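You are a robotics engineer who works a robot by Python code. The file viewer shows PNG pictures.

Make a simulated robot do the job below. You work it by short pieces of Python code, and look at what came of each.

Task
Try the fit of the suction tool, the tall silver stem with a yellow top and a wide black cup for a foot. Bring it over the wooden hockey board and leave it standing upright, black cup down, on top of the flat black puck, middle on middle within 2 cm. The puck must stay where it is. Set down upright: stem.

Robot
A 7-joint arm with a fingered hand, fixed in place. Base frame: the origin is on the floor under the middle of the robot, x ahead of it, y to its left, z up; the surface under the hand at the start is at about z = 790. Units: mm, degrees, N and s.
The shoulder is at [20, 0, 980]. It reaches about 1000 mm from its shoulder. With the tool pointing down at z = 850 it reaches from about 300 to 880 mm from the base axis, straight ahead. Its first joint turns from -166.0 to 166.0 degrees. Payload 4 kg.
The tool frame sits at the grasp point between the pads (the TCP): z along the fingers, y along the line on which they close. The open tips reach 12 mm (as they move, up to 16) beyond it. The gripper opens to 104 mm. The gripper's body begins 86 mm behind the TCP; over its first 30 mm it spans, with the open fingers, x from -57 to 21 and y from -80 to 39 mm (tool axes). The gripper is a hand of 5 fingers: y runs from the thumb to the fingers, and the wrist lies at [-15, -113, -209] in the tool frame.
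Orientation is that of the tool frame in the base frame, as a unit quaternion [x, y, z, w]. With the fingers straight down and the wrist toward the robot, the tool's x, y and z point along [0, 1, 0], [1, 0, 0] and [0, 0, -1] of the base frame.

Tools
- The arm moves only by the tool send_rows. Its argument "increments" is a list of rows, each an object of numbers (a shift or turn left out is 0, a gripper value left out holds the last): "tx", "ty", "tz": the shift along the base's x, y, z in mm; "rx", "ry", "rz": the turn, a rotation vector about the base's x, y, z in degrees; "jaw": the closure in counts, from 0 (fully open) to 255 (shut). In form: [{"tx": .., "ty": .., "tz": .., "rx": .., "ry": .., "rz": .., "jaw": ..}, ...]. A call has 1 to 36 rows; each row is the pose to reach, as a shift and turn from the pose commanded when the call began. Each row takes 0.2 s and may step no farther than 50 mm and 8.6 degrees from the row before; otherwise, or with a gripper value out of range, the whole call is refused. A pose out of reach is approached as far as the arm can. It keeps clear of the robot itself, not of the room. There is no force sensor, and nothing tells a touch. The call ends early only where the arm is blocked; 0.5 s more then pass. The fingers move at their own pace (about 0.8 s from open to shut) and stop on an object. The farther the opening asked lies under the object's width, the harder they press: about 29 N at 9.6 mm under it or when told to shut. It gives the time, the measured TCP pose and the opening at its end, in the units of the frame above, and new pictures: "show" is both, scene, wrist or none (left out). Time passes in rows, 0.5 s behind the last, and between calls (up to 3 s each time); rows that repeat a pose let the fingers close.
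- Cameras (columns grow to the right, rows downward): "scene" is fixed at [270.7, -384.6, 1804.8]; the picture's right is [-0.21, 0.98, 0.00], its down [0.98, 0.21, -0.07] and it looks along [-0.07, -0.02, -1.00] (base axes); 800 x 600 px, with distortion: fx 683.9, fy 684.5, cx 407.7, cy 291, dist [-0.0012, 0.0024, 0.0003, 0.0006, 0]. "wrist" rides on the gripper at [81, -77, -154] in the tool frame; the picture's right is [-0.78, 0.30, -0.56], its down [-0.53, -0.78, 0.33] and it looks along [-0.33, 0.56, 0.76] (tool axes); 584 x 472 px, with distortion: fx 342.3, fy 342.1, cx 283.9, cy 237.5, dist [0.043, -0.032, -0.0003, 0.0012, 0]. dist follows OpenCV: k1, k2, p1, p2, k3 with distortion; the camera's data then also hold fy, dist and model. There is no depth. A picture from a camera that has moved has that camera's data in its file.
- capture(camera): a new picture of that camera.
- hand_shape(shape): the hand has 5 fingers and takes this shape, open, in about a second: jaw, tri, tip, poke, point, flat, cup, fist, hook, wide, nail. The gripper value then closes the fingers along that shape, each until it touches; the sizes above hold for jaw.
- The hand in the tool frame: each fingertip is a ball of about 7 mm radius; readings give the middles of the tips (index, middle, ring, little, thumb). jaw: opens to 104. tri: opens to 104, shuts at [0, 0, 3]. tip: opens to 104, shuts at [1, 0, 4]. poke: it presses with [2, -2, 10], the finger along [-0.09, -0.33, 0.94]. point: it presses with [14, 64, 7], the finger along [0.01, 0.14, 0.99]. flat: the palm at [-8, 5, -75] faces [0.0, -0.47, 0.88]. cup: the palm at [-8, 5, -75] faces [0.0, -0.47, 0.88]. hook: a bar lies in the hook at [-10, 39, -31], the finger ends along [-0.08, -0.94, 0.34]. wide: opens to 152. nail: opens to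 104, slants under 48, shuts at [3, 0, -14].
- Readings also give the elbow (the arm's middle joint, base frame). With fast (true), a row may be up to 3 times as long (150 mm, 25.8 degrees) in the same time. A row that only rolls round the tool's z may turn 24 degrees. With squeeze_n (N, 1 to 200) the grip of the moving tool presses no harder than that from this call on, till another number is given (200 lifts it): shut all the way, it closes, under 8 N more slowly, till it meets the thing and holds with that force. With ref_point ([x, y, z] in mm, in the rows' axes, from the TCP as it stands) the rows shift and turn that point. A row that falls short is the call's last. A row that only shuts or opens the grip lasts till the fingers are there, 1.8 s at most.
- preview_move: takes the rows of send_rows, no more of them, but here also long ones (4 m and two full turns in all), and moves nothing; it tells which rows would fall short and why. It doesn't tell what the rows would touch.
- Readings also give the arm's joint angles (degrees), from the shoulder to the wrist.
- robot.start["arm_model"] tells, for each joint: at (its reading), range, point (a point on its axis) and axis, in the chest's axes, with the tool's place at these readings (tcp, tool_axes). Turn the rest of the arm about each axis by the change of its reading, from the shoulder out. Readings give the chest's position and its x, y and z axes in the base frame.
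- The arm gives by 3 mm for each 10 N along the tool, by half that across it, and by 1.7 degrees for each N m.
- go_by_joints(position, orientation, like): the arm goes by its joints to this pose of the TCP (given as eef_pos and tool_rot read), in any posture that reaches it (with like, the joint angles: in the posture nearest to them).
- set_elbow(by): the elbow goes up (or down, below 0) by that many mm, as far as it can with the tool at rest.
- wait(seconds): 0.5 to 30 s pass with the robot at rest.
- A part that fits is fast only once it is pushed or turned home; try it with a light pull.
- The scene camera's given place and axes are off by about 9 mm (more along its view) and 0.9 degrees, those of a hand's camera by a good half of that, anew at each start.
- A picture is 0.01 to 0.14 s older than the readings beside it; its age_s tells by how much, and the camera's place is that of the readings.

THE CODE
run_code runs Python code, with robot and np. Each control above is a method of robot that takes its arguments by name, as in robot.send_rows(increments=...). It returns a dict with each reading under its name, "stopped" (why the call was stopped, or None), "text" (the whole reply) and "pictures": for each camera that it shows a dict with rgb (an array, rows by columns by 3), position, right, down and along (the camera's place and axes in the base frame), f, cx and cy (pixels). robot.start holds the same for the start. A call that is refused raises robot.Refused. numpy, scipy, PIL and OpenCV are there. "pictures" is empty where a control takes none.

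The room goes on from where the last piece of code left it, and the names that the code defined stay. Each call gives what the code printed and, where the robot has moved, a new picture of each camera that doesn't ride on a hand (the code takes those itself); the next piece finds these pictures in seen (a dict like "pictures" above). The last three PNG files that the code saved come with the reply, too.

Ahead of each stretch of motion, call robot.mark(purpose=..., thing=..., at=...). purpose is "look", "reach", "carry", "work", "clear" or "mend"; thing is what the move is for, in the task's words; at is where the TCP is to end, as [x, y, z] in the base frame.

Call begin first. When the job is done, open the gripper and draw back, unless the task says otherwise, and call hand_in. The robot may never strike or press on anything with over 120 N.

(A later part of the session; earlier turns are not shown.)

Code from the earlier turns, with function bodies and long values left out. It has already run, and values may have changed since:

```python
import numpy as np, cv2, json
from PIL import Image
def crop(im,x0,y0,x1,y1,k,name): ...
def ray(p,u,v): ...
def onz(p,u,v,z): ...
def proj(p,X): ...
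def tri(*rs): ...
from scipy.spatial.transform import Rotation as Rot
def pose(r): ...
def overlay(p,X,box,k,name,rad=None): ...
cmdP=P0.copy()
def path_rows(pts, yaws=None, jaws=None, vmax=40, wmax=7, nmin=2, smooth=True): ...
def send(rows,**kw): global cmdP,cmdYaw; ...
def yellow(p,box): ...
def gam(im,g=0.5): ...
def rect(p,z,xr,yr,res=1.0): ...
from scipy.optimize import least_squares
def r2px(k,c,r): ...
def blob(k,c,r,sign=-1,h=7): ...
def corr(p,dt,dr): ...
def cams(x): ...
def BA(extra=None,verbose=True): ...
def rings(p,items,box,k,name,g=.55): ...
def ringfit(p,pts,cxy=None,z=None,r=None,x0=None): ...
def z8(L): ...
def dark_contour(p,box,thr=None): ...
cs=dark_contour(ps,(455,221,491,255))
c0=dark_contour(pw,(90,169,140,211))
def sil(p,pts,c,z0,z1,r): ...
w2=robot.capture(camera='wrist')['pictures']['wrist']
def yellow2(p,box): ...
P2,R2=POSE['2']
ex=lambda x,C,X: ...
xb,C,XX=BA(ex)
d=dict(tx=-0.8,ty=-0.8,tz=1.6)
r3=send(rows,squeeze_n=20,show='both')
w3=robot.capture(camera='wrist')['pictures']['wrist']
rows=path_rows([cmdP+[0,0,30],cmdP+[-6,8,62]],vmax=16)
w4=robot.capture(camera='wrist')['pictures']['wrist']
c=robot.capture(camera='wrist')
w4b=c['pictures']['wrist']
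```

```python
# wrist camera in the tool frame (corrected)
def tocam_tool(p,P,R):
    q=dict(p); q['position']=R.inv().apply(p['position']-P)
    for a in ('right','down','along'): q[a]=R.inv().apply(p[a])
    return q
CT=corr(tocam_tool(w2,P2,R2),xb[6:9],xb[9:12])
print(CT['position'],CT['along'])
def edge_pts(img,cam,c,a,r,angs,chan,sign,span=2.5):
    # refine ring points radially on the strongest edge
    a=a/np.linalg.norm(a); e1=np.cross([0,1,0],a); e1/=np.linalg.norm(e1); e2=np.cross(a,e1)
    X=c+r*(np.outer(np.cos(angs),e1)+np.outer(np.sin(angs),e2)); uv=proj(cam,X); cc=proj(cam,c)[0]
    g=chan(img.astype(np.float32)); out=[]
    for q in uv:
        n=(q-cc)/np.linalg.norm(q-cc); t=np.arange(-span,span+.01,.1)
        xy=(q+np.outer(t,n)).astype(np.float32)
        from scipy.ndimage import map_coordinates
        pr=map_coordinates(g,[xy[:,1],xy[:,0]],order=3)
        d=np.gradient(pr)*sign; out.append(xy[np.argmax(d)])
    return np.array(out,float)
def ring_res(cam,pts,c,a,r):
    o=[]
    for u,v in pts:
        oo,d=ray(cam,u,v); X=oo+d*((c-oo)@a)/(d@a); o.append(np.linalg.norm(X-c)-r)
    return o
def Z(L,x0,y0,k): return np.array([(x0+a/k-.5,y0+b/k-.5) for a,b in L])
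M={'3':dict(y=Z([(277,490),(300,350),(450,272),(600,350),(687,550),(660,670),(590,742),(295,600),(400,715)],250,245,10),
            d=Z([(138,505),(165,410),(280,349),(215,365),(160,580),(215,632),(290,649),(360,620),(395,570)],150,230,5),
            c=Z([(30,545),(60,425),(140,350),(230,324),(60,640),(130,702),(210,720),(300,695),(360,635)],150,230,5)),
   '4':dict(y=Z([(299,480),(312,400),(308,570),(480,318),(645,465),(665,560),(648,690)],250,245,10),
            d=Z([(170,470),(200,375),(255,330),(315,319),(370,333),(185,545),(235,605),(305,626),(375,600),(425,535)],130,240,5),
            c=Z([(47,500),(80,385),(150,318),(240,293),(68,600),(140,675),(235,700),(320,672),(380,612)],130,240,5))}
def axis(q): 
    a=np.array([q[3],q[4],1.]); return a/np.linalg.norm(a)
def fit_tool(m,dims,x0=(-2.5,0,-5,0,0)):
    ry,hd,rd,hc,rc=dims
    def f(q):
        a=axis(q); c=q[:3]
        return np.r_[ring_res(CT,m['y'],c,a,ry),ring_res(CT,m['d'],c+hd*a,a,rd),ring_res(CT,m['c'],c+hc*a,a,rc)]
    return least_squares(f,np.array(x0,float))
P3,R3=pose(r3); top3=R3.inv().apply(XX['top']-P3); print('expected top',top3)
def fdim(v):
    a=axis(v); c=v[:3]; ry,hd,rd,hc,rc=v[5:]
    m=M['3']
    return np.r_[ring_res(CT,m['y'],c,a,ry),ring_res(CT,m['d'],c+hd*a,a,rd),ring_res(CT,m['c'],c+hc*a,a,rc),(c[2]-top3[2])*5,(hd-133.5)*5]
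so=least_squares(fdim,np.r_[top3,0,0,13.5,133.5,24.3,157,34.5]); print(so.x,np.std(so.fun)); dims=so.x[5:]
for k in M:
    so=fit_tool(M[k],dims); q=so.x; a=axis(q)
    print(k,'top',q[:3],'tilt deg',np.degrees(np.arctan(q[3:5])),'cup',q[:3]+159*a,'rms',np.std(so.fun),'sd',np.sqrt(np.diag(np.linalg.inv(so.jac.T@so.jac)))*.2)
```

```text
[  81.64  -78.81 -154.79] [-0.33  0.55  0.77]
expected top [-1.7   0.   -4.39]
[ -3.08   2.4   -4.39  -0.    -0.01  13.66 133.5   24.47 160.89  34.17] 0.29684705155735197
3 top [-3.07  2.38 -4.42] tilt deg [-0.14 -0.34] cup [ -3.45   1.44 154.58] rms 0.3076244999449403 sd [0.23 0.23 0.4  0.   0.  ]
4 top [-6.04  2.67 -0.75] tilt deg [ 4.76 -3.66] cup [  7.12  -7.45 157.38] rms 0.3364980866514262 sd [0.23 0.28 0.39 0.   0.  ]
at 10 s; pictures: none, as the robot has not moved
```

```python
from scipy.spatial.transform import Slerp
RV=Rot.from_rotvec([0,0,np.radians(-45)])*Rot.from_quat([2**-.5,2**-.5,0,0])   # fingers straight down, yaw -45
cmdR=RV
def path2(pts,Rend=None,vmax=40,wmax=7,nmin=2,rot_by=1.0,ease=0.65):
    from scipy.interpolate import PchipInterpolator
    pts=np.vstack([cmdP]+[np.array(q,float) for q in pts])
    d=np.r_[0,np.cumsum(np.linalg.norm(np.diff(pts,axis=0),axis=1))]
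    f=PchipInterpolator(d,pts)
    rv=np.degrees(((Rend or cmdR)*cmdR.inv()).as_rotvec()) if Rend is not None else np.zeros(3)
    for n in range(nmin,37):
        t=np.arange(n+1)/n; u=(1-ease)*t+ease*(1-np.cos(np.pi*t))/2
        Q=f(u*d[-1]); W=np.outer(np.clip(u/rot_by,0,1),rv)
        if np.linalg.norm(np.diff(Q,axis=0),axis=1).max()<=vmax and np.linalg.norm(np.diff(W,axis=0),axis=1).max()<=wmax: break
    return [dict(zip(('tx','ty','tz','rx','ry','rz'),map(float,np.r_[q-cmdP,w_]))) for q,w_ in zip(Q[1:],W[1:])]
def send(rows,**kw):
    global cmdP,cmdR
    r=robot.send_rows(increments=rows,**kw)
    l=rows[-1]
    cmdP=cmdP+np.array([l.get(k,0) for k in ('tx','ty','tz')]); cmdR=Rot.from_rotvec(np.radians([l.get(k,0) for k in ('rx','ry','rz')]))*cmdR
    print(r['text']); print('stopped',r['stopped'],'cmd',cmdP,cmdR.as_quat())
    return r
def upright(Rnow,a_tool):
    a=Rnow.apply(a_tool); v=np.cross(a,[0,0,-1.]); sn=np.linalg.norm(v)
    return Rot.from_rotvec(v/sn*np.arcsin(sn))*Rnow
q4=fit_tool(M['4'],dims).x; a4=axis(q4); a3=axis(fit_tool(M['3'],dims).x)
a4c=a4-(a3-[0,0,1]); a4c/=np.linalg.norm(a4c)
Rn=upright(cmdR,a4c)
T=np.array([384.5,-682,950.7-0.8])-Rn.apply(q4[:3])
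print(T,np.degrees((Rn*cmdR.inv()).as_rotvec()))
def Rok(R): return R
rows=path2([T+[0,0,20],T],Rend=Rn,vmax=13,rot_by=0.7) if False else None
_rv=np.degrees((Rn*cmdR.inv()).as_rotvec()); _d=T-cmdP
us=[0.08,0.24,0.44,0.63,0.79,0.90,0.96,1.0]
rows=[dict(zip(('tx','ty','tz','rx','ry','rz'),map(float,np.r_[_d[:2]*min(1,u/.79),_d[2]*u,_rv*min(1,u/.79)]))) for u in us]
robot.mark(purpose='mend',thing='suction tool',at=T.tolist())
r5=send(rows,show='both')
w5=robot.capture(camera='wrist')['pictures']['wrist']
crop(gam(w5['rgb'],.6),130,240,340,400,5,'a.png')
```

```text
[ 386.86 -675.95  948.49] [-5.8   1.11  0.  ]
time: 11.6
eef_pos: [387.1, -676.3, 949.0]
tool_rot: [0.923, 0.382, -0.028, 0.043]
grip_width: 15.3
shape: jaw
fingertips: [[6.6, 10.1, 1.8], [-10.6, 16.7, 3.9], [-27.0, 10.7, 0.1], [-43.6, 13.0, -12.5], [-0.2, -13.9, 2.7]]
joint angles: [61.3, 47.3, -6.2, 55.9, 21.0, 38.7, -32.4]
elbow: [153.4, -245.3, 1236.5]
joints allow a turn about the tool's z of: [100.0, -50.0]
chest position: [0.3, 0.7, 980.2]
chest axes: [[1.0, 0.0, 0.0], [0.0, 1.0, 0.0], [0.0, 0.0, 1.0]]
stopped None cmd [ 386.86 -675.95  948.49] [ 0.92  0.38 -0.03  0.04]
at 12 s; pictures: scene, a.png
```

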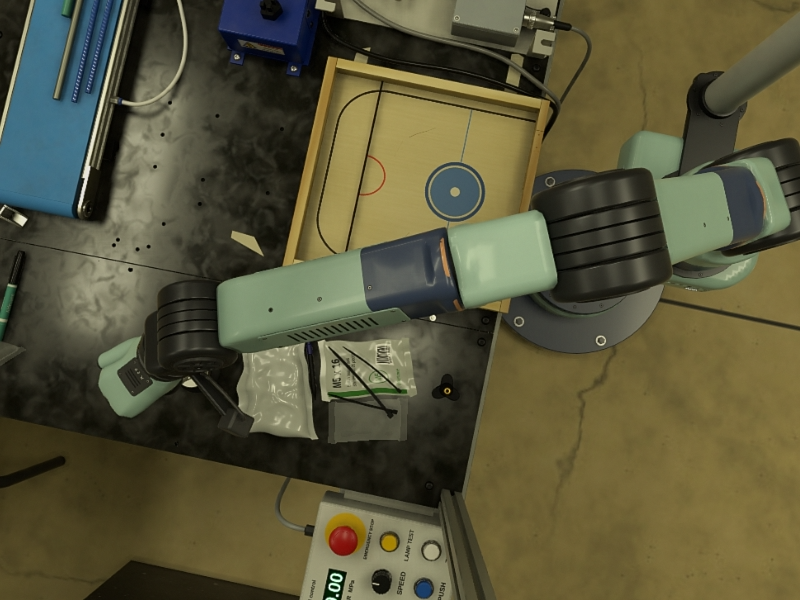

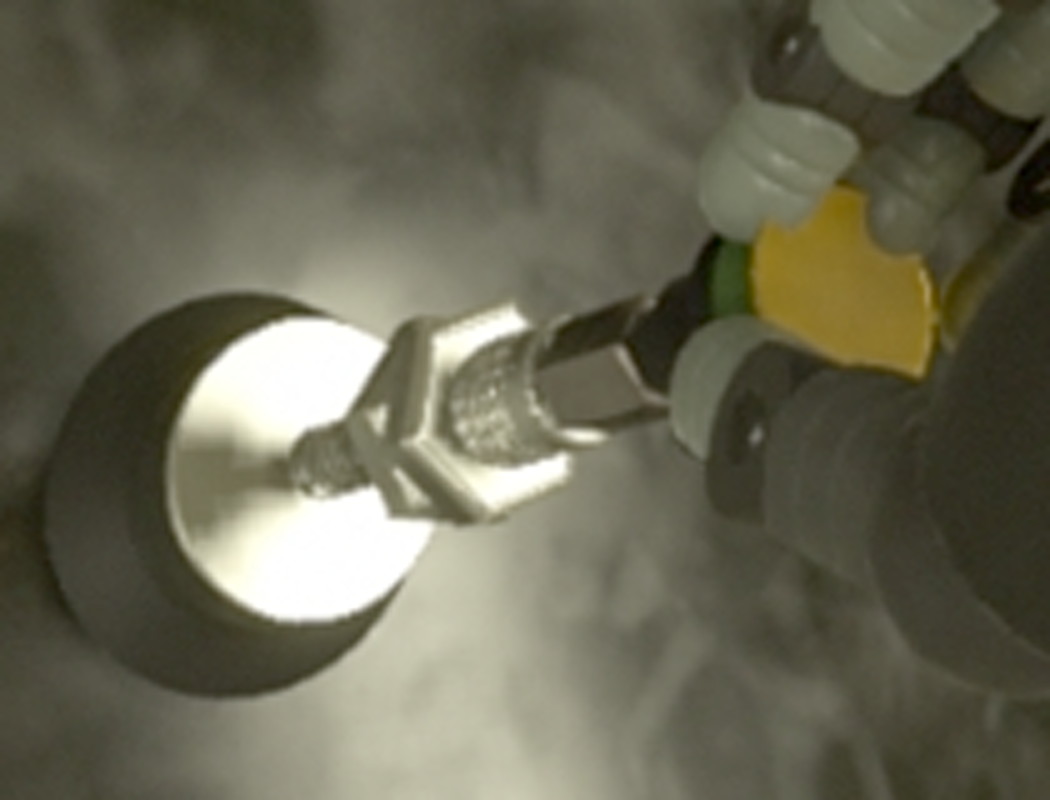

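```python
robot.mark(purpose='mend',thing='suction tool',at=cmdP.tolist())
r6=robot.hand_shape(shape='tri'); print(r6['text'])
w6=robot.capture(camera='wrist')['pictures']['wrist']
Image.fromarray(cv2.resize(gam(w6['rgb'],.7),None,fx=2,fy=2,interpolation=cv2.INTER_CUBIC)).save('w.png')
crop(gam(w6['rgb'],.6),130,240,340,400,5,'a.png')
```

```text
time: 12.5
eef_pos: [386.8, -674.8, 945.8]
tool_rot: [0.923, 0.382, -0.028, 0.043]
grip_width: 98.1
shape: tri
fingertips: [[8.7, 57.1, 4.2], [-9.2, 56.1, 4.4], [-25.5, -6.6, -51.3], [-36.4, -9.6, -56.1], [0.2, -55.4, 2.9]]
joint angles: [61.3, 47.4, -6.2, 55.9, 21.0, 38.6, -32.5]
elbow: [155.8, -245.0, 1235.7]
chest position: [0.3, 0.7, 980.2]
chest axes: [[1.0, 0.0, 0.0], [0.0, 1.0, 0.0], [0.0, 0.0, 1.0]]
at 13 s; pictures: scene, w.png, a.png
```

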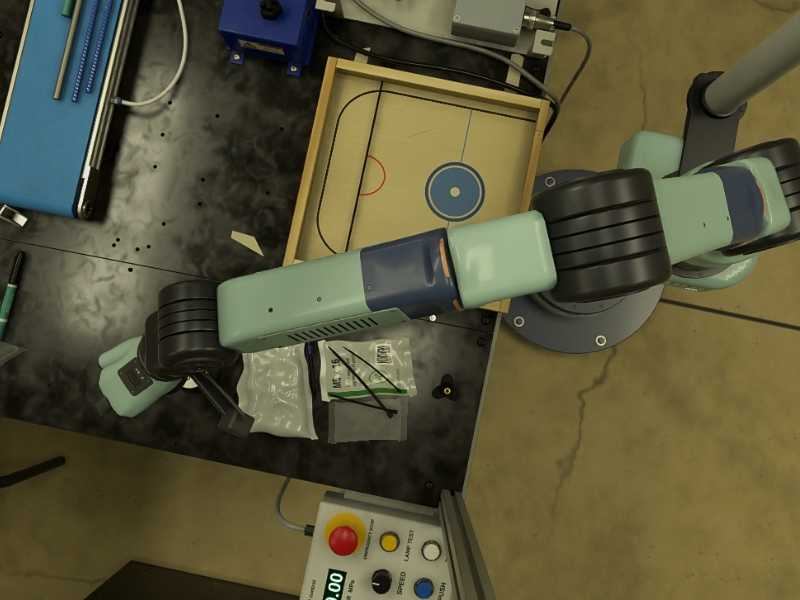

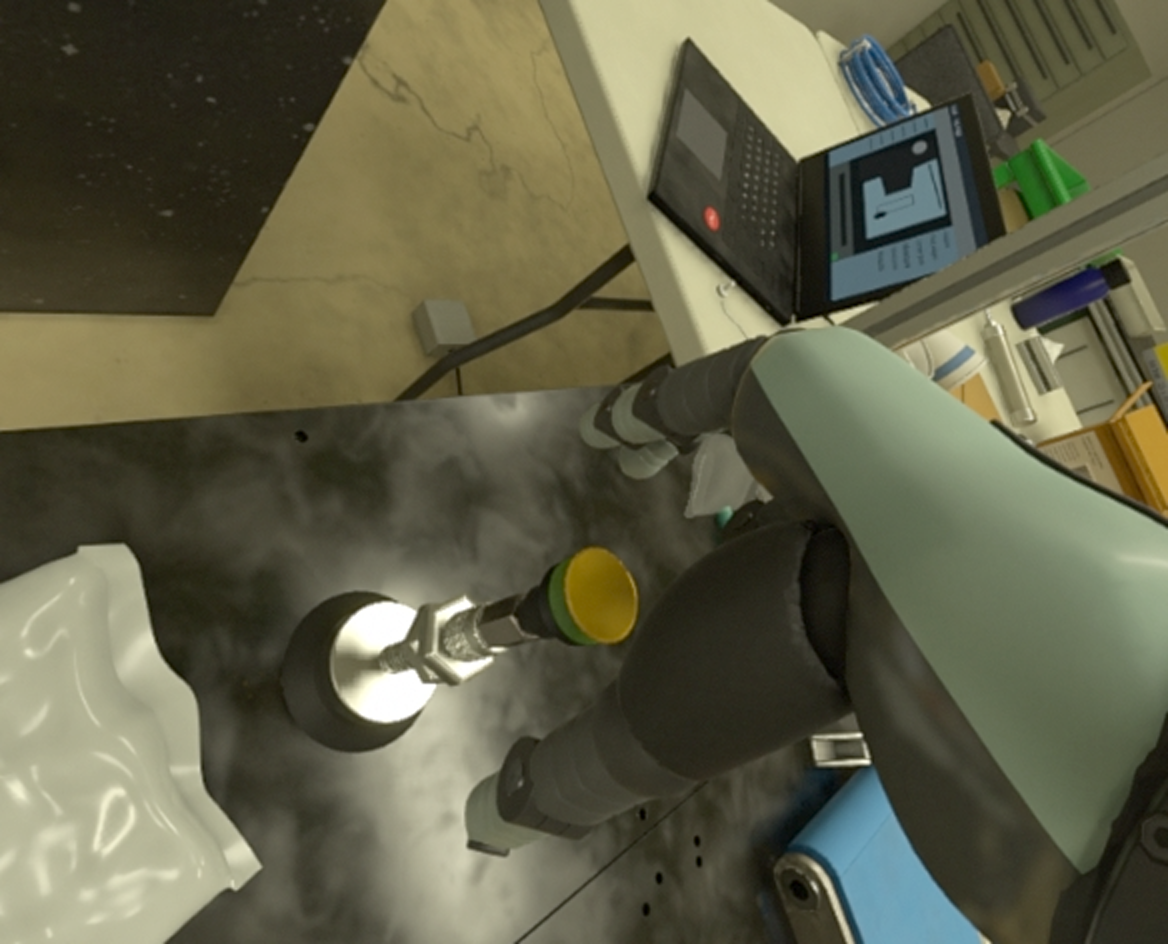

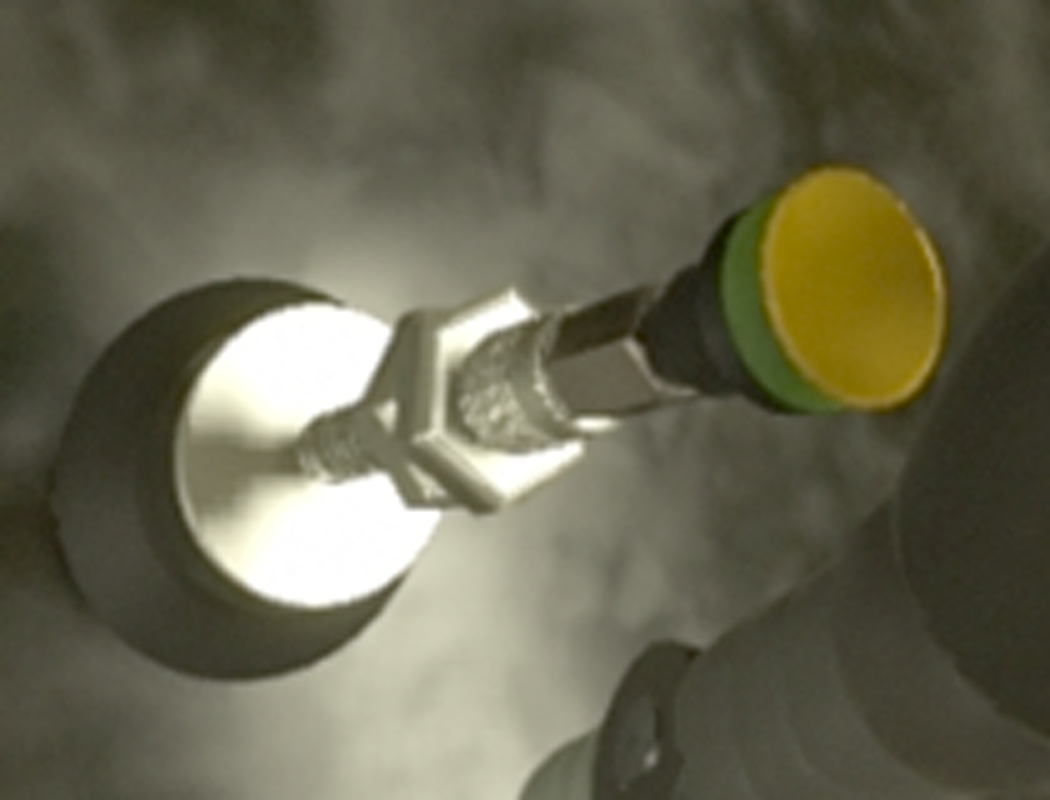

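```python
def onx(cam,u,v,x):
    o,d=ray(cam,u,v); return o+d*(x-o[0])/d[0]
print('thumb IP',onx(CT,*Z([(637,522)],150,230,5)[0],10),'index DIP',onx(CT,*Z([(705,65)],150,230,5)[0],14))
print('thumb prox inner/outer',[onx(CT,*uv,0) for uv in Z([(760,455),(820,460),(640,615),(740,660)],150,230,5)])
M['6']=dict(y=Z([(761,270),(785,197),(835,166),(905,197),(945,300),(925,380),(875,408),(815,385),(775,330)],130,240,5),
            d=Z([(177,455),(205,360),(260,314),(320,302),(380,322),(192,530),(245,590),(315,607),(385,580),(430,525)],130,240,5),
            c=Z([(57,490),(88,375),(155,303),(245,278),(78,585),(148,657),(240,680),(325,652),(385,595)],130,240,5))
so=fit_tool(M['6'],dims); q6=so.x; a6=axis(q6); print(q6,np.std(so.fun))
P6,R6=pose(r6)
for nm,(P,R) in (('read',(P6,R6)),('cmd',(cmdP,cmdR))):
    print(nm,'top',P+R.apply(q6[:3]),'hex',P+R.apply(q6[:3]+38*a6),'cup',P+R.apply(q6[:3]+159*a6))
# check from scene camera and table holes
Cc6=corr(w6,R6.apply(xb[6:9]),R6.apply(xb[9:12]))
for n in ('h7','h8','h9'): print(n,proj(Cc6,XX[n])[0]*2+.5)
```

```text
thumb IP [ 10.   -28.22 -19.8 ] index DIP [14.   26.37 -8.05]
thumb prox inner/outer [array([  0.  , -16.69, -20.37]), array([  0.  , -18.79, -30.55]), array([  0.  , -31.53,  -7.58]), array([  0.  , -36.99, -26.82])]
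[-6.7   4.49 -1.41  0.09 -0.06] 0.3273372444449813
read top [ 385.27 -682.53  948.03] hex [ 385.44 -682.41  910.03] cup [ 385.99 -682.05  789.03]
cmd top [ 385.33 -683.68  950.72] hex [ 385.48 -683.57  912.72] cup [ 385.95 -683.24  791.73]
h7 [641.35 813.64]
h8 [645.5  909.28]
h9 [300.18 435.21]
at 13 s; pictures: none, as the robot has not moved
```

```python
G=np.array([385.4,-683.2,916.5])
robot.mark(purpose='mend',thing='suction tool',at=G.tolist())
rows=path2([G],Rend=RV,vmax=10,rot_by=0.8)
for i,r_ in enumerate(rows): r_['jaw']=int(125*(i+1)/len(rows))
r7=send(rows,show='none')
w7=robot.capture(camera='wrist')['pictures']['wrist']
crop(gam(w7['rgb'],.6),160,220,380,400,5,'a.png')
```

```text
time: 14.2
eef_pos: [385.5, -682.9, 916.1]
tool_rot: [0.924, 0.383, 0.0, 0.002]
grip_width: 51.1
shape: tri
fingertips: [[8.0, 31.3, 4.4], [-8.8, 33.1, 4.5], [-25.4, -7.3, -56.4], [-35.6, -7.8, -61.6], [1.0, -31.8, 3.3]]
joint angles: [64.0, 52.6, -4.3, 50.6, 22.9, 43.5, -32.5]
elbow: [150.8, -272.4, 1208.5]
joints allow a turn about the tool's z of: [90.0, -40.0]
chest position: [0.3, 0.7, 980.2]
chest axes: [[1.0, 0.0, 0.0], [0.0, 1.0, 0.0], [0.0, 0.0, 1.0]]
stopped None cmd [ 385.4 -683.2  916.5] [ 0.92  0.38  0.   -0.  ]
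at 14 s; pictures: scene, a.png
```

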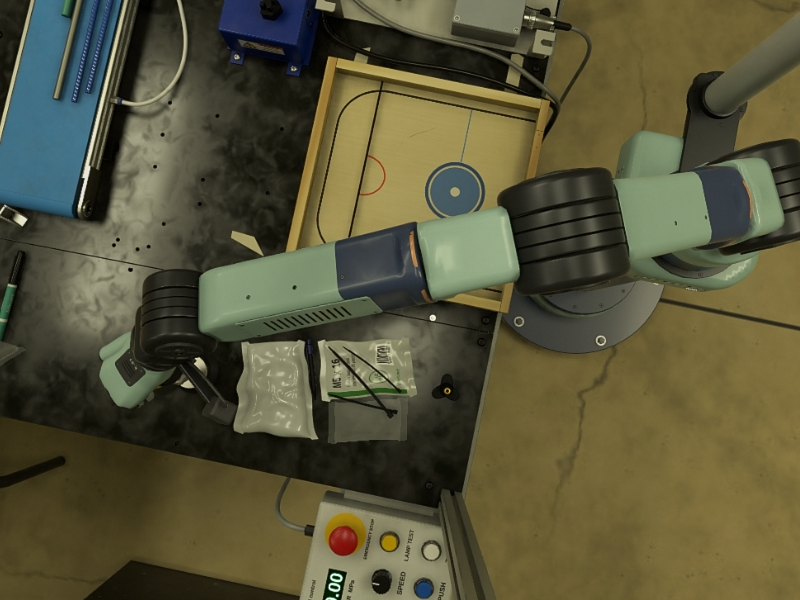

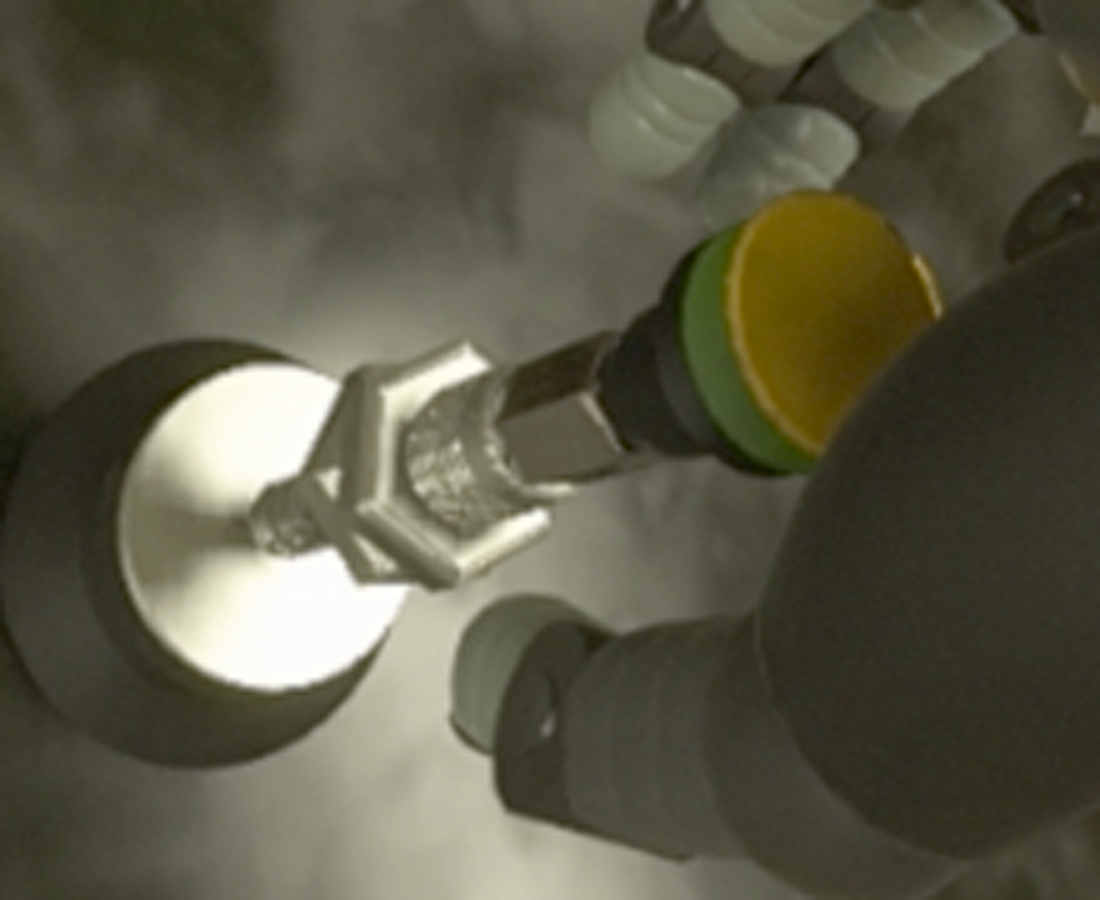

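```python
M['7']=dict(y=Z([(726,295),(748,222),(810,190),(880,212),(922,257),(942,310),(745,375),(785,428),(818,455)],160,220,5),
            d=Z([(119,522),(148,425),(205,376),(265,363),(330,378),(135,605),(195,672),(270,691),(345,665),(400,605)],160,220,5),
            c=Z([(2,550),(35,435),(105,365),(200,338),(22,655),(95,738),(200,768),(295,740),(365,668)],160,220,5))
so=fit_tool(M['7'],dims,(0,0,-35,0,0)); q7=so.x; a7=axis(q7); print(q7,np.degrees(q7[3:]),np.std(so.fun))
print('axis at tips',q7[:3]+a7*(3.5-q7[2]),'cup',q7[:3]+159*a7)
```

```text
[  0.43  -0.39 -34.73   0.    -0.  ] [ 0.21 -0.17] 0.30348243505313205
axis at tips [ 0.57 -0.5   3.5 ] cup [  1.01  -0.87 124.27]
at 14 s; pictures: none, as the robot has not moved
```

```python
robot.mark(purpose='reach',thing='suction tool',at=cmdP.tolist())
r8=send([dict(jaw=165),dict(jaw=195),dict(jaw=255)],squeeze_n=16,show='none')
w8=robot.capture(camera='wrist')['pictures']['wrist']
crop(gam(w8['rgb'],.6),160,220,380,400,5,'a.png')
```

```text
time: 17.7
eef_pos: [385.4, -682.9, 915.6]
tool_rot: [0.924, 0.383, 0.0, 0.002]
grip_width: 7.4
shape: tri
fingertips: [[8.5, 3.2, 2.2], [-7.5, 7.3, 3.1], [-25.3, -7.5, -61.9], [-36.1, -6.6, -68.0], [1.1, -15.2, 1.8]]
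joint angles: [64.0, 52.6, -4.3, 50.7, 22.9, 43.5, -32.6]
elbow: [150.8, -272.4, 1208.5]
joints allow a turn about the tool's z of: [90.0, -40.0]
chest position: [0.3, 0.7, 980.2]
chest axes: [[1.0, 0.0, 0.0], [0.0, 1.0, 0.0], [0.0, 0.0, 1.0]]
stopped None cmd [ 385.4 -683.2  916.5] [ 0.92  0.38  0.   -0.  ]
at 18 s; pictures: scene, a.png
```

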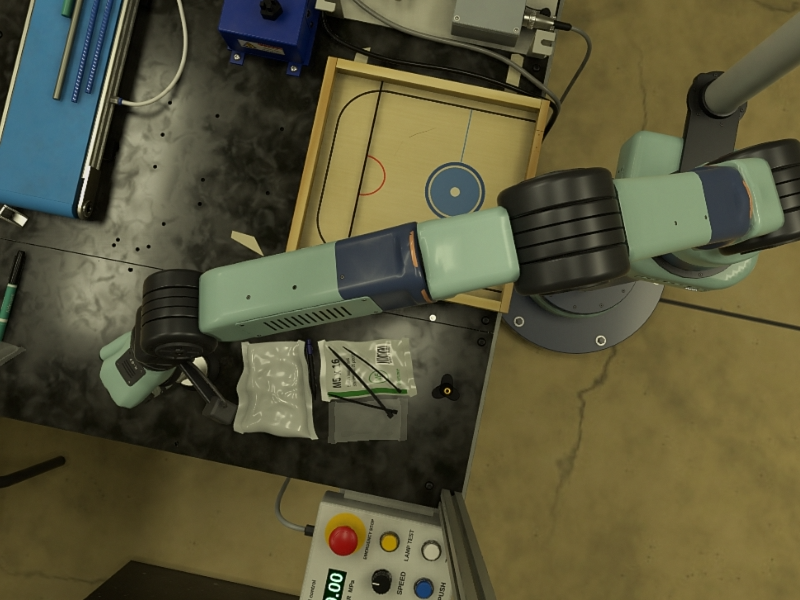

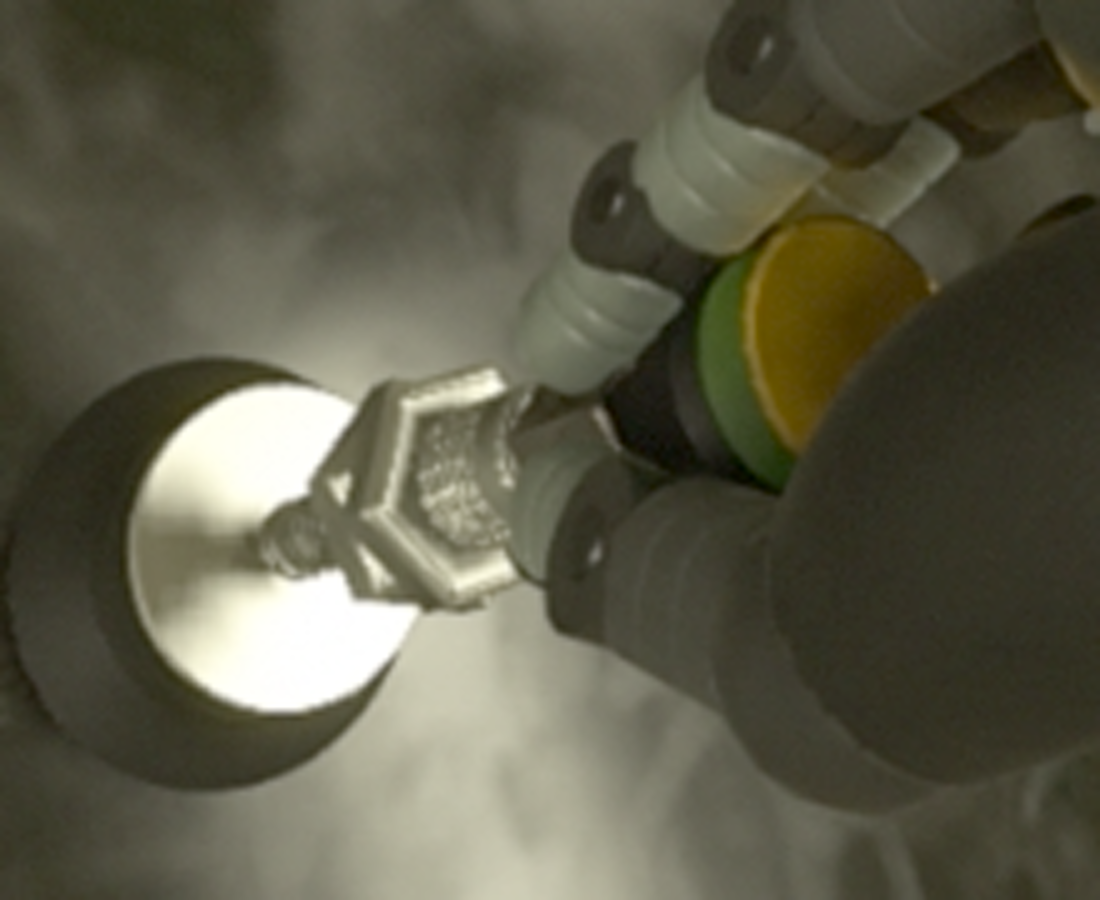

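```python
M['8']=dict(y=Z([(742,315),(765,243),(825,215),(890,235),(933,288),(758,390),(797,452)],160,220,5),
            d=Z([(128,545),(157,447),(213,396),(278,382),(350,402),(145,628),(205,693),(280,712),(355,688),(410,622)],160,220,5),
            c=Z([(8,570),(42,455),(115,383),(210,357),(30,678),(103,760),(208,790),(303,762),(375,688)],160,220,5))
so=fit_tool(M['8'],dims,(0,0,-35,0,0)); q8=so.x; a8=axis(q8); print(q8,np.degrees(q8[3:]),np.std(so.fun),'cup',q8[:3]+159*a8)
robot.mark(purpose='carry',thing='suction tool',at=[110,-320,928])
r9=send(path2([cmdP+[0,0,30],cmdP+[-6,8,62]],vmax=15),show='none')
w9=robot.capture(camera='wrist')['pictures']['wrist']
crop(gam(w9['rgb'],.6),150,220,380,400,5,'a.png')
```

```text
[ -1.7   -2.37 -35.19   0.    -0.01] [ 0.05 -0.31] 0.32259184591187035 cup [ -1.57  -3.22 123.81]
time: 19.5
eef_pos: [381.4, -675.5, 977.1]
tool_rot: [0.924, 0.383, 0.0, 0.002]
grip_width: 6.8
shape: tri
fingertips: [[7.0, 4.3, 2.9], [-10.8, 6.7, 2.7], [-25.7, -4.1, -66.3], [-36.8, -4.6, -71.2], [0.5, -14.3, 2.0]]
joint angles: [63.7, 48.6, -5.4, 48.4, 21.8, 49.5, -30.2]
elbow: [147.0, -255.2, 1230.2]
joints allow a turn about the tool's z of: [90.0, -40.0]
chest position: [0.3, 0.7, 980.2]
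chest axes: [[1.0, 0.0, 0.0], [0.0, 1.0, 0.0], [0.0, 0.0, 1.0]]
stopped None cmd [ 379.4 -675.2  978.5] [ 0.92  0.38  0.   -0.  ]
at 20 s; pictures: scene, a.png
```

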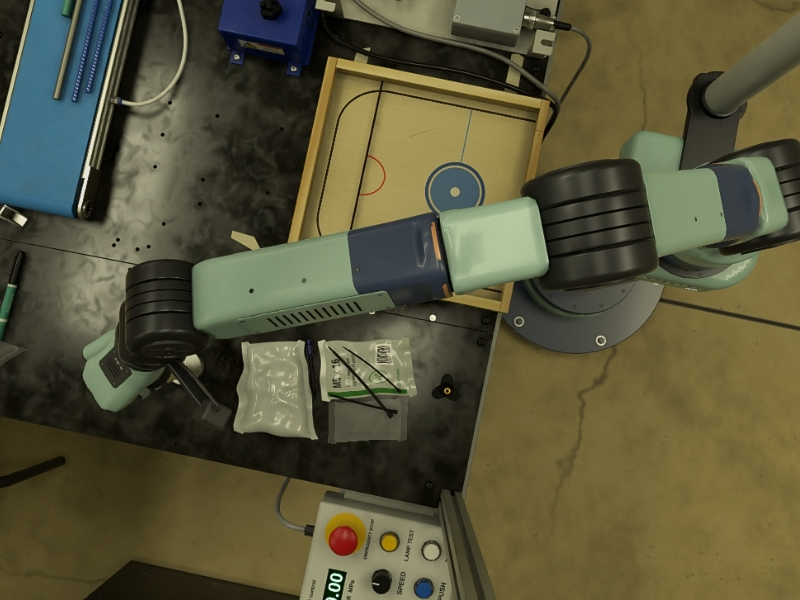

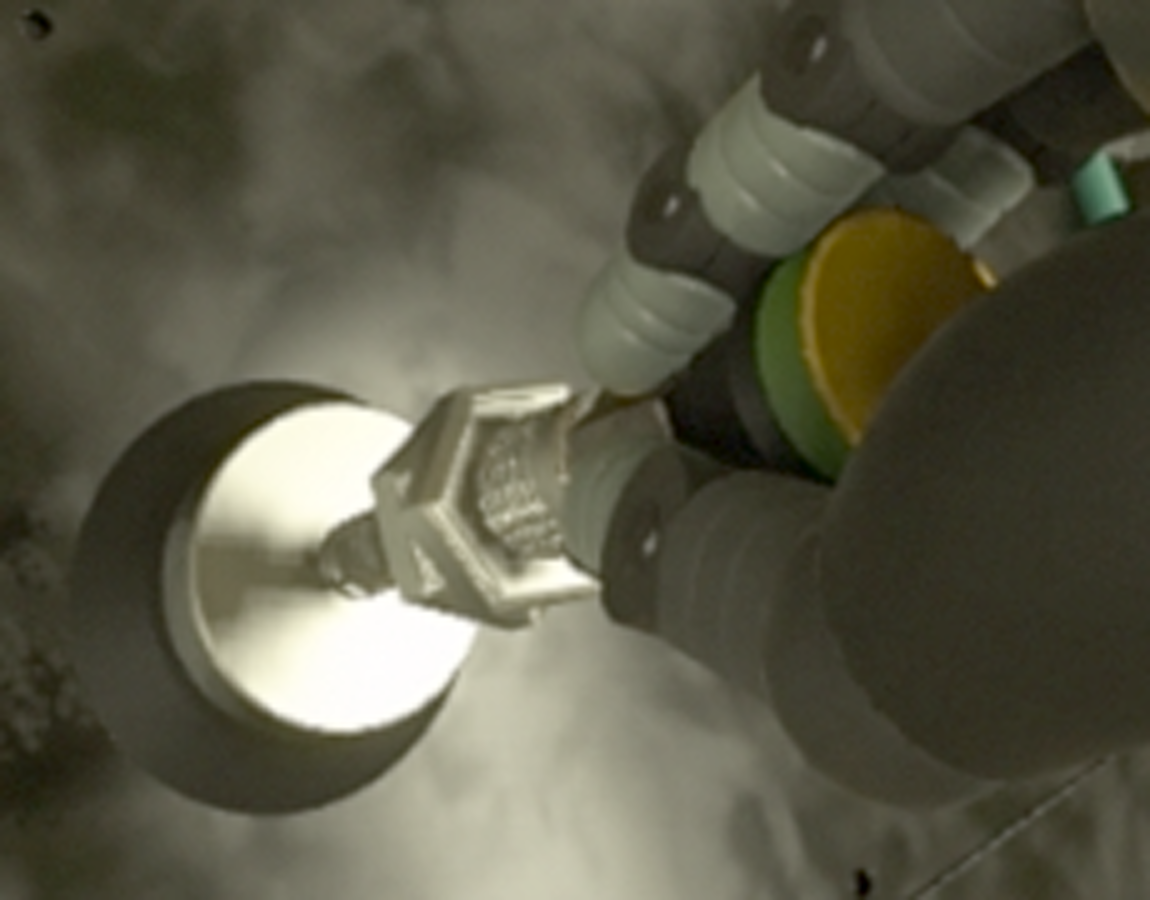

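```python
M['9']=dict(y=Z([(800,310),(823,238),(885,209),(950,232),(997,288),(815,385),(851,445)],150,220,5),
            d=Z([(189,565),(217,470),(273,417),(338,402),(410,423),(205,648),(263,713),(340,734),(415,710),(472,640)],150,220,5),
            c=Z([(70,590),(102,478),(175,405),(272,380),(90,700),(163,785),(270,815),(365,785),(438,708)],150,220,5))
so=fit_tool(M['9'],dims,(0,0,-35,0,0)); q9=so.x; a9=axis(q9); print(q9,np.degrees(q9[3:]),np.std(so.fun),'cup',q9[:3]+159*a9)
so=least_squares(lambda q:np.concatenate([sil(C[k],c_,q[:2],xb[13],xb[13]+q[2],q[3]) for k,c_ in (('s',cs),('0',c0))]),[108,-321,6,20.])
PKq=so.x; print('puck',PKq,'floor',xb[13],'table',xb[12])
Rn=upright(cmdR,a9)
cupT=q9[:3]+159*a9
fin=np.r_[PKq[:2],xb[13]+PKq[2]]-Rn.apply(cupT); print('final TCP',fin)
dirn=(cmdP-fin)[:2]; dirn/=np.linalg.norm(dirn)
pre=fin+np.r_[50*dirn,48]
rows=path2([0.5*(cmdP+pre)+[0,0,12],pre],Rend=Rn,vmax=42)
rv=np.degrees((Rn*cmdR.inv()).as_rotvec())
print(len(rows),robot.preview_move(increments=rows+[dict(zip(('tx','ty','tz','rx','ry','rz'),map(float,np.r_[X-cmdP,rv]))) for X in (fin+[0,0,20],fin,fin+[0,0,110])])['text'])
```

```text
[ -2.    -1.85 -35.92  -0.02  -0.03] [-0.95 -1.46] 0.23175732891598433 cup [ -4.62  -5.9  123.  ]
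puck [ 108.33 -322.13    8.68   19.93] floor 794.5007855968936 table 791.537656458249
final TCP [ 112.12 -322.25  926.36]
13 every row is in reach
fingertips at the last pose, as now bent (base frame): [[120.0, -320.0, 1033.0], [110.0, -335.0, 1033.0], [90.0, -337.0, 1101.0], [81.0, -344.0, 1106.0], [103.0, -312.0, 1034.0]]
at 20 s; pictures: scene
```

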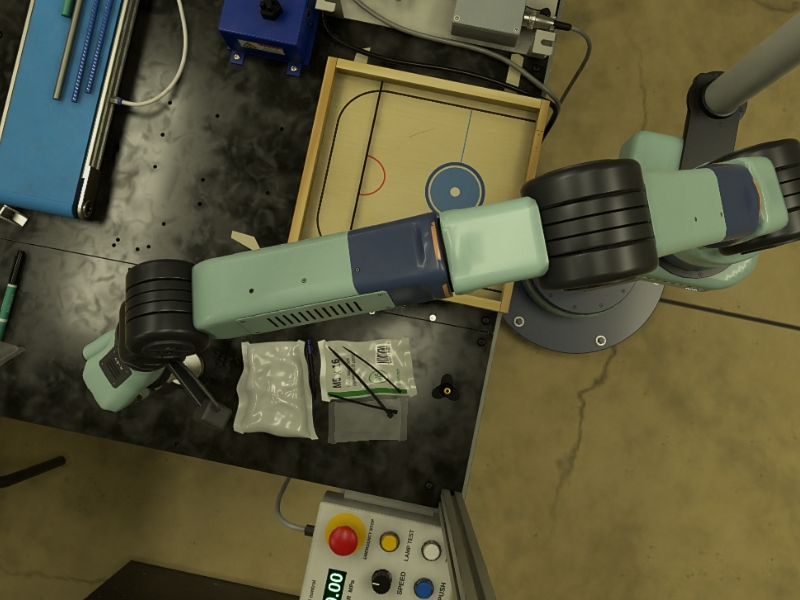

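```python
robot.mark(purpose='carry',thing='suction tool',at=fin.tolist())
rows=path2([0.5*(cmdP+pre)+[0,0,12],pre],Rend=Rn,vmax=36,ease=0.8)
r10=send(rows,show='none')
w10=robot.capture(camera='wrist')['pictures']['wrist']
Image.fromarray(cv2.resize(gam(w10['rgb'],.8),None,fx=2,fy=2,interpolation=cv2.INTER_CUBIC)).save('w.png')
crop(gam(w10['rgb'],.6),150,220,380,400,5,'a.png')
```

```text
time: 23.5
eef_pos: [144.0, -361.0, 974.8]
tool_rot: [0.924, 0.381, 0.012, 0.009]
grip_width: 3.6
shape: tri
fingertips: [[7.0, -4.0, 1.2], [-9.7, 9.0, 4.5], [-25.7, -4.1, -66.3], [-36.8, -4.6, -71.2], [-1.2, -13.0, 1.9]]
joint angles: [78.7, -6.6, -5.8, 124.4, 39.8, 38.3, -65.7]
elbow: [11.0, 44.2, 1359.1]
joints allow a turn about the tool's z of: [20.0, -190.0]
chest position: [0.3, 0.7, 980.2]
chest axes: [[1.0, 0.0, 0.0], [0.0, 1.0, 0.0], [0.0, 0.0, 1.0]]
stopped None cmd [ 142.31 -362.11  974.36] [0.92 0.38 0.01 0.01]
at 23 s; pictures: scene, w.png, a.png
```

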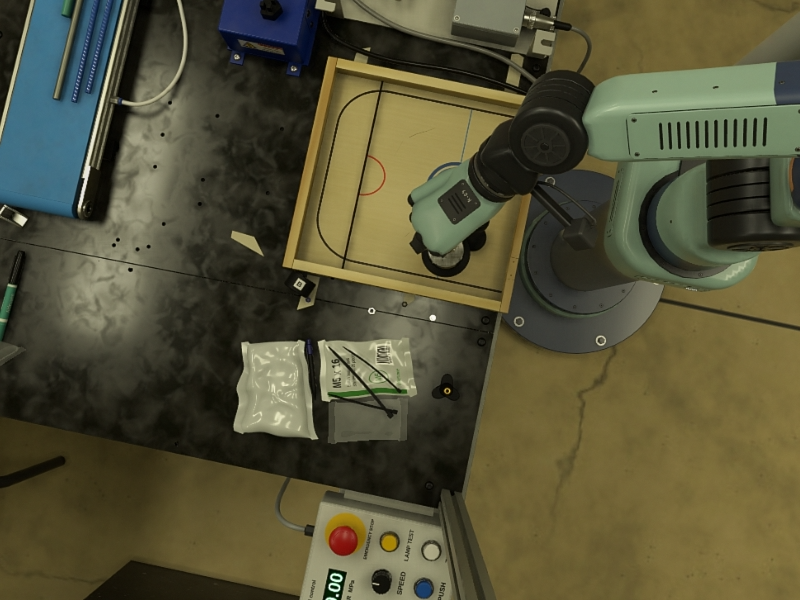

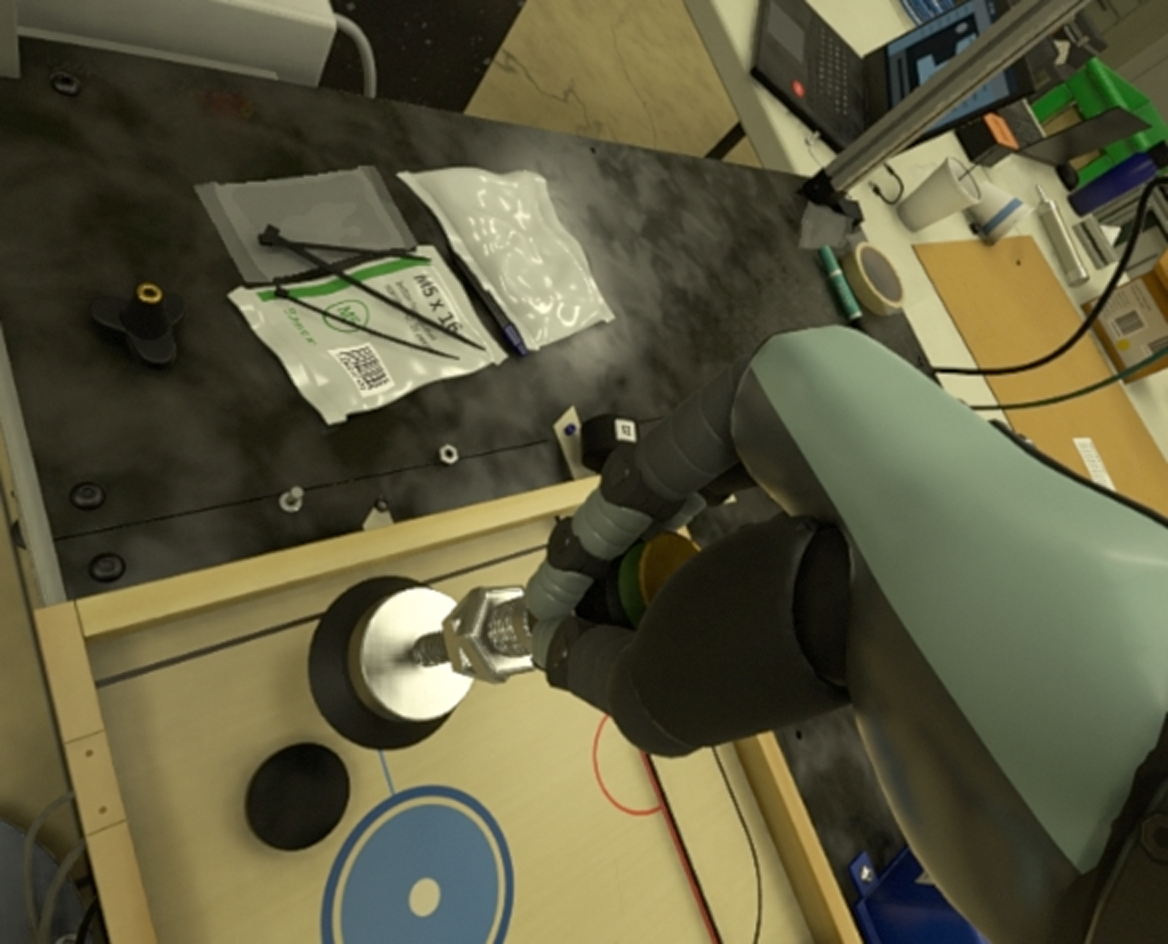

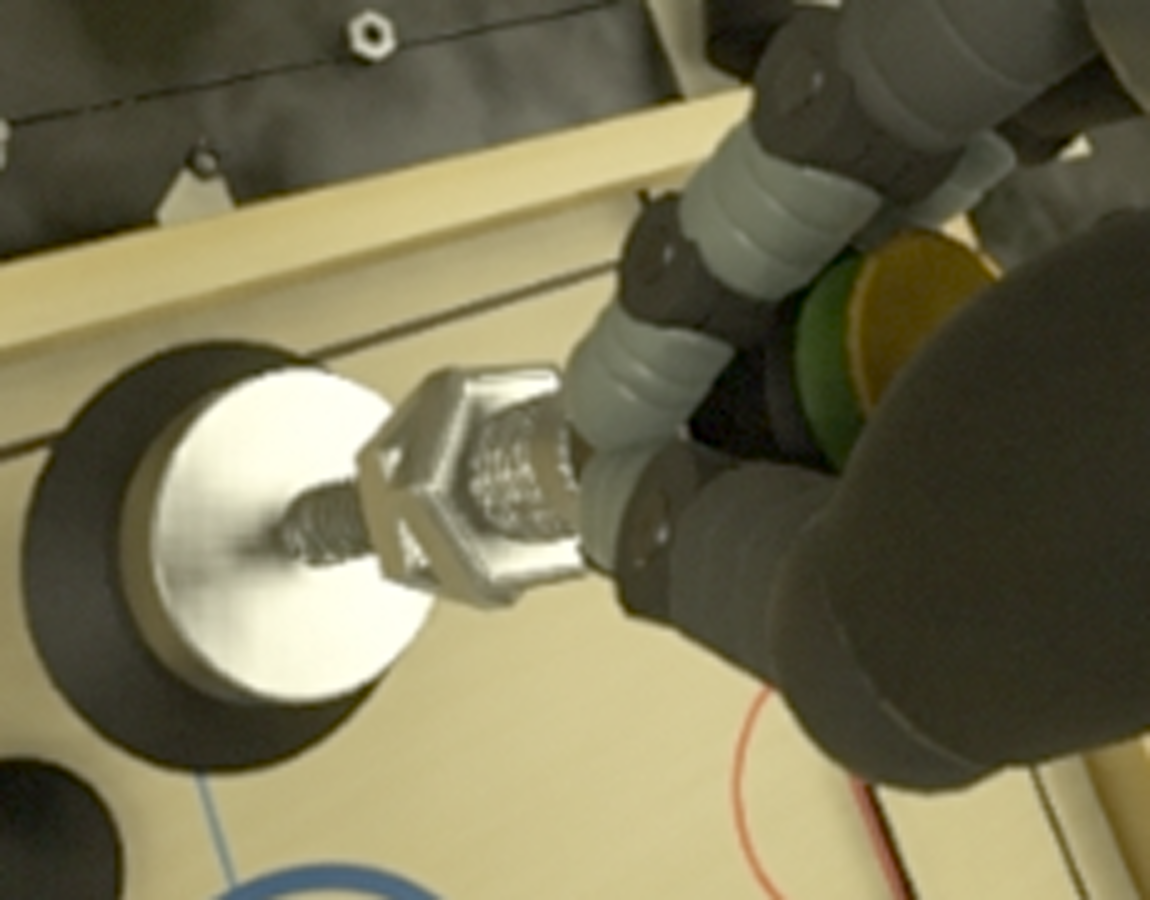

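```python
c=robot.capture(camera='wrist'); w10b=c['pictures']['wrist']
print(np.abs(w10b['rgb'].astype(float)-w10['rgb'])[280:380,150:330].mean())
s10=robot.capture(camera='scene')['pictures']['scene']
M['10']=dict(y=Z([(848,330),(868,260),(920,229),(970,247),(999,277),(853,375),(866,408)],150,220,5),
            d=Z([(152,535),(180,435),(235,382),(303,365),(385,398),(168,618),(226,682),(303,703),(378,678),(432,605)],150,220,5),
            c=Z([(21,570),(50,450),(122,367),(220,340),(290,353),(45,675),(115,747),(220,773),(310,748),(370,692)],150,220,5))
so=fit_tool(M['10'],dims,(0,0,-35,0,0)); q10=so.x; a10=axis(q10); print(q10,np.degrees(q10[3:]),np.std(so.fun),'cup',q10[:3]+159*a10)
P10,R10=pose(r10)
C10=corr(w10,R10.apply(xb[6:9]),R10.apply(xb[9:12]))
c10=dark_contour(w10,(116,368,180,430))
so=least_squares(lambda q:sil(C10,c10,q[:2],xb[13],xb[13]+q[2],q[3]),[108,-321,8,20.]); print('puck from here',so.x,np.std(so.fun))
print('dot pred',proj(C10,XX['dot'])[0], 'knob',proj(C10,XX['knob'])[0]*2+.5,'nut',proj(C10,XX['nut'])[0]*2+.5,'sc1',proj(C10,XX['sc1'])[0]*2+.5)
g=w10['rgb'][435:462,198:226].astype(float); m=(g[...,0]>0.5*(g[...,0].min()+g[...,0].max())); yy,xx=np.nonzero(m); dot10=np.array([198+xx.mean(),435+yy.mean()]); print('dot obs',dot10)
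cupW=P10+R10.apply(q10[:3]+159*a10); print('cup base',cupW,'axis base',R10.apply(a10))
rings(dict(C['s'],rgb=s10['rgb']),[(*cupW[:2],cupW[2],34.2,(255,0,0)),(*PKq[:2],803,20,(0,255,0))],(400,205,500,295),9,'b.png')
rings(C10,[(*cupW[:2],cupW[2],34.2,(255,0,0)),(*PKq[:2],803,20,(0,255,0)),(*PKq[:2],794.5,20,(0,0,255))],(110,280,270,470),5,'a.png')
```

```text
1.2569814814814815
[ -7.06  -1.56 -35.5    0.08  -0.02] [ 4.52 -0.87] 0.3550358701515601 cup [  5.44  -3.98 122.99]
puck from here [ 108.54 -322.01    5.2    20.31] 0.09452712298723968
dot pred [213.09 448.13] knob [149.61 291.72] nut [449.38 453.68] sc1 [ 88.93 495.01]
dot obs [211.89 448.2 ]
cup base [ 148.63 -355.27  851.85] axis base [ 0.07  0.06 -1.  ]
at 23 s; pictures: b.png, a.png
```

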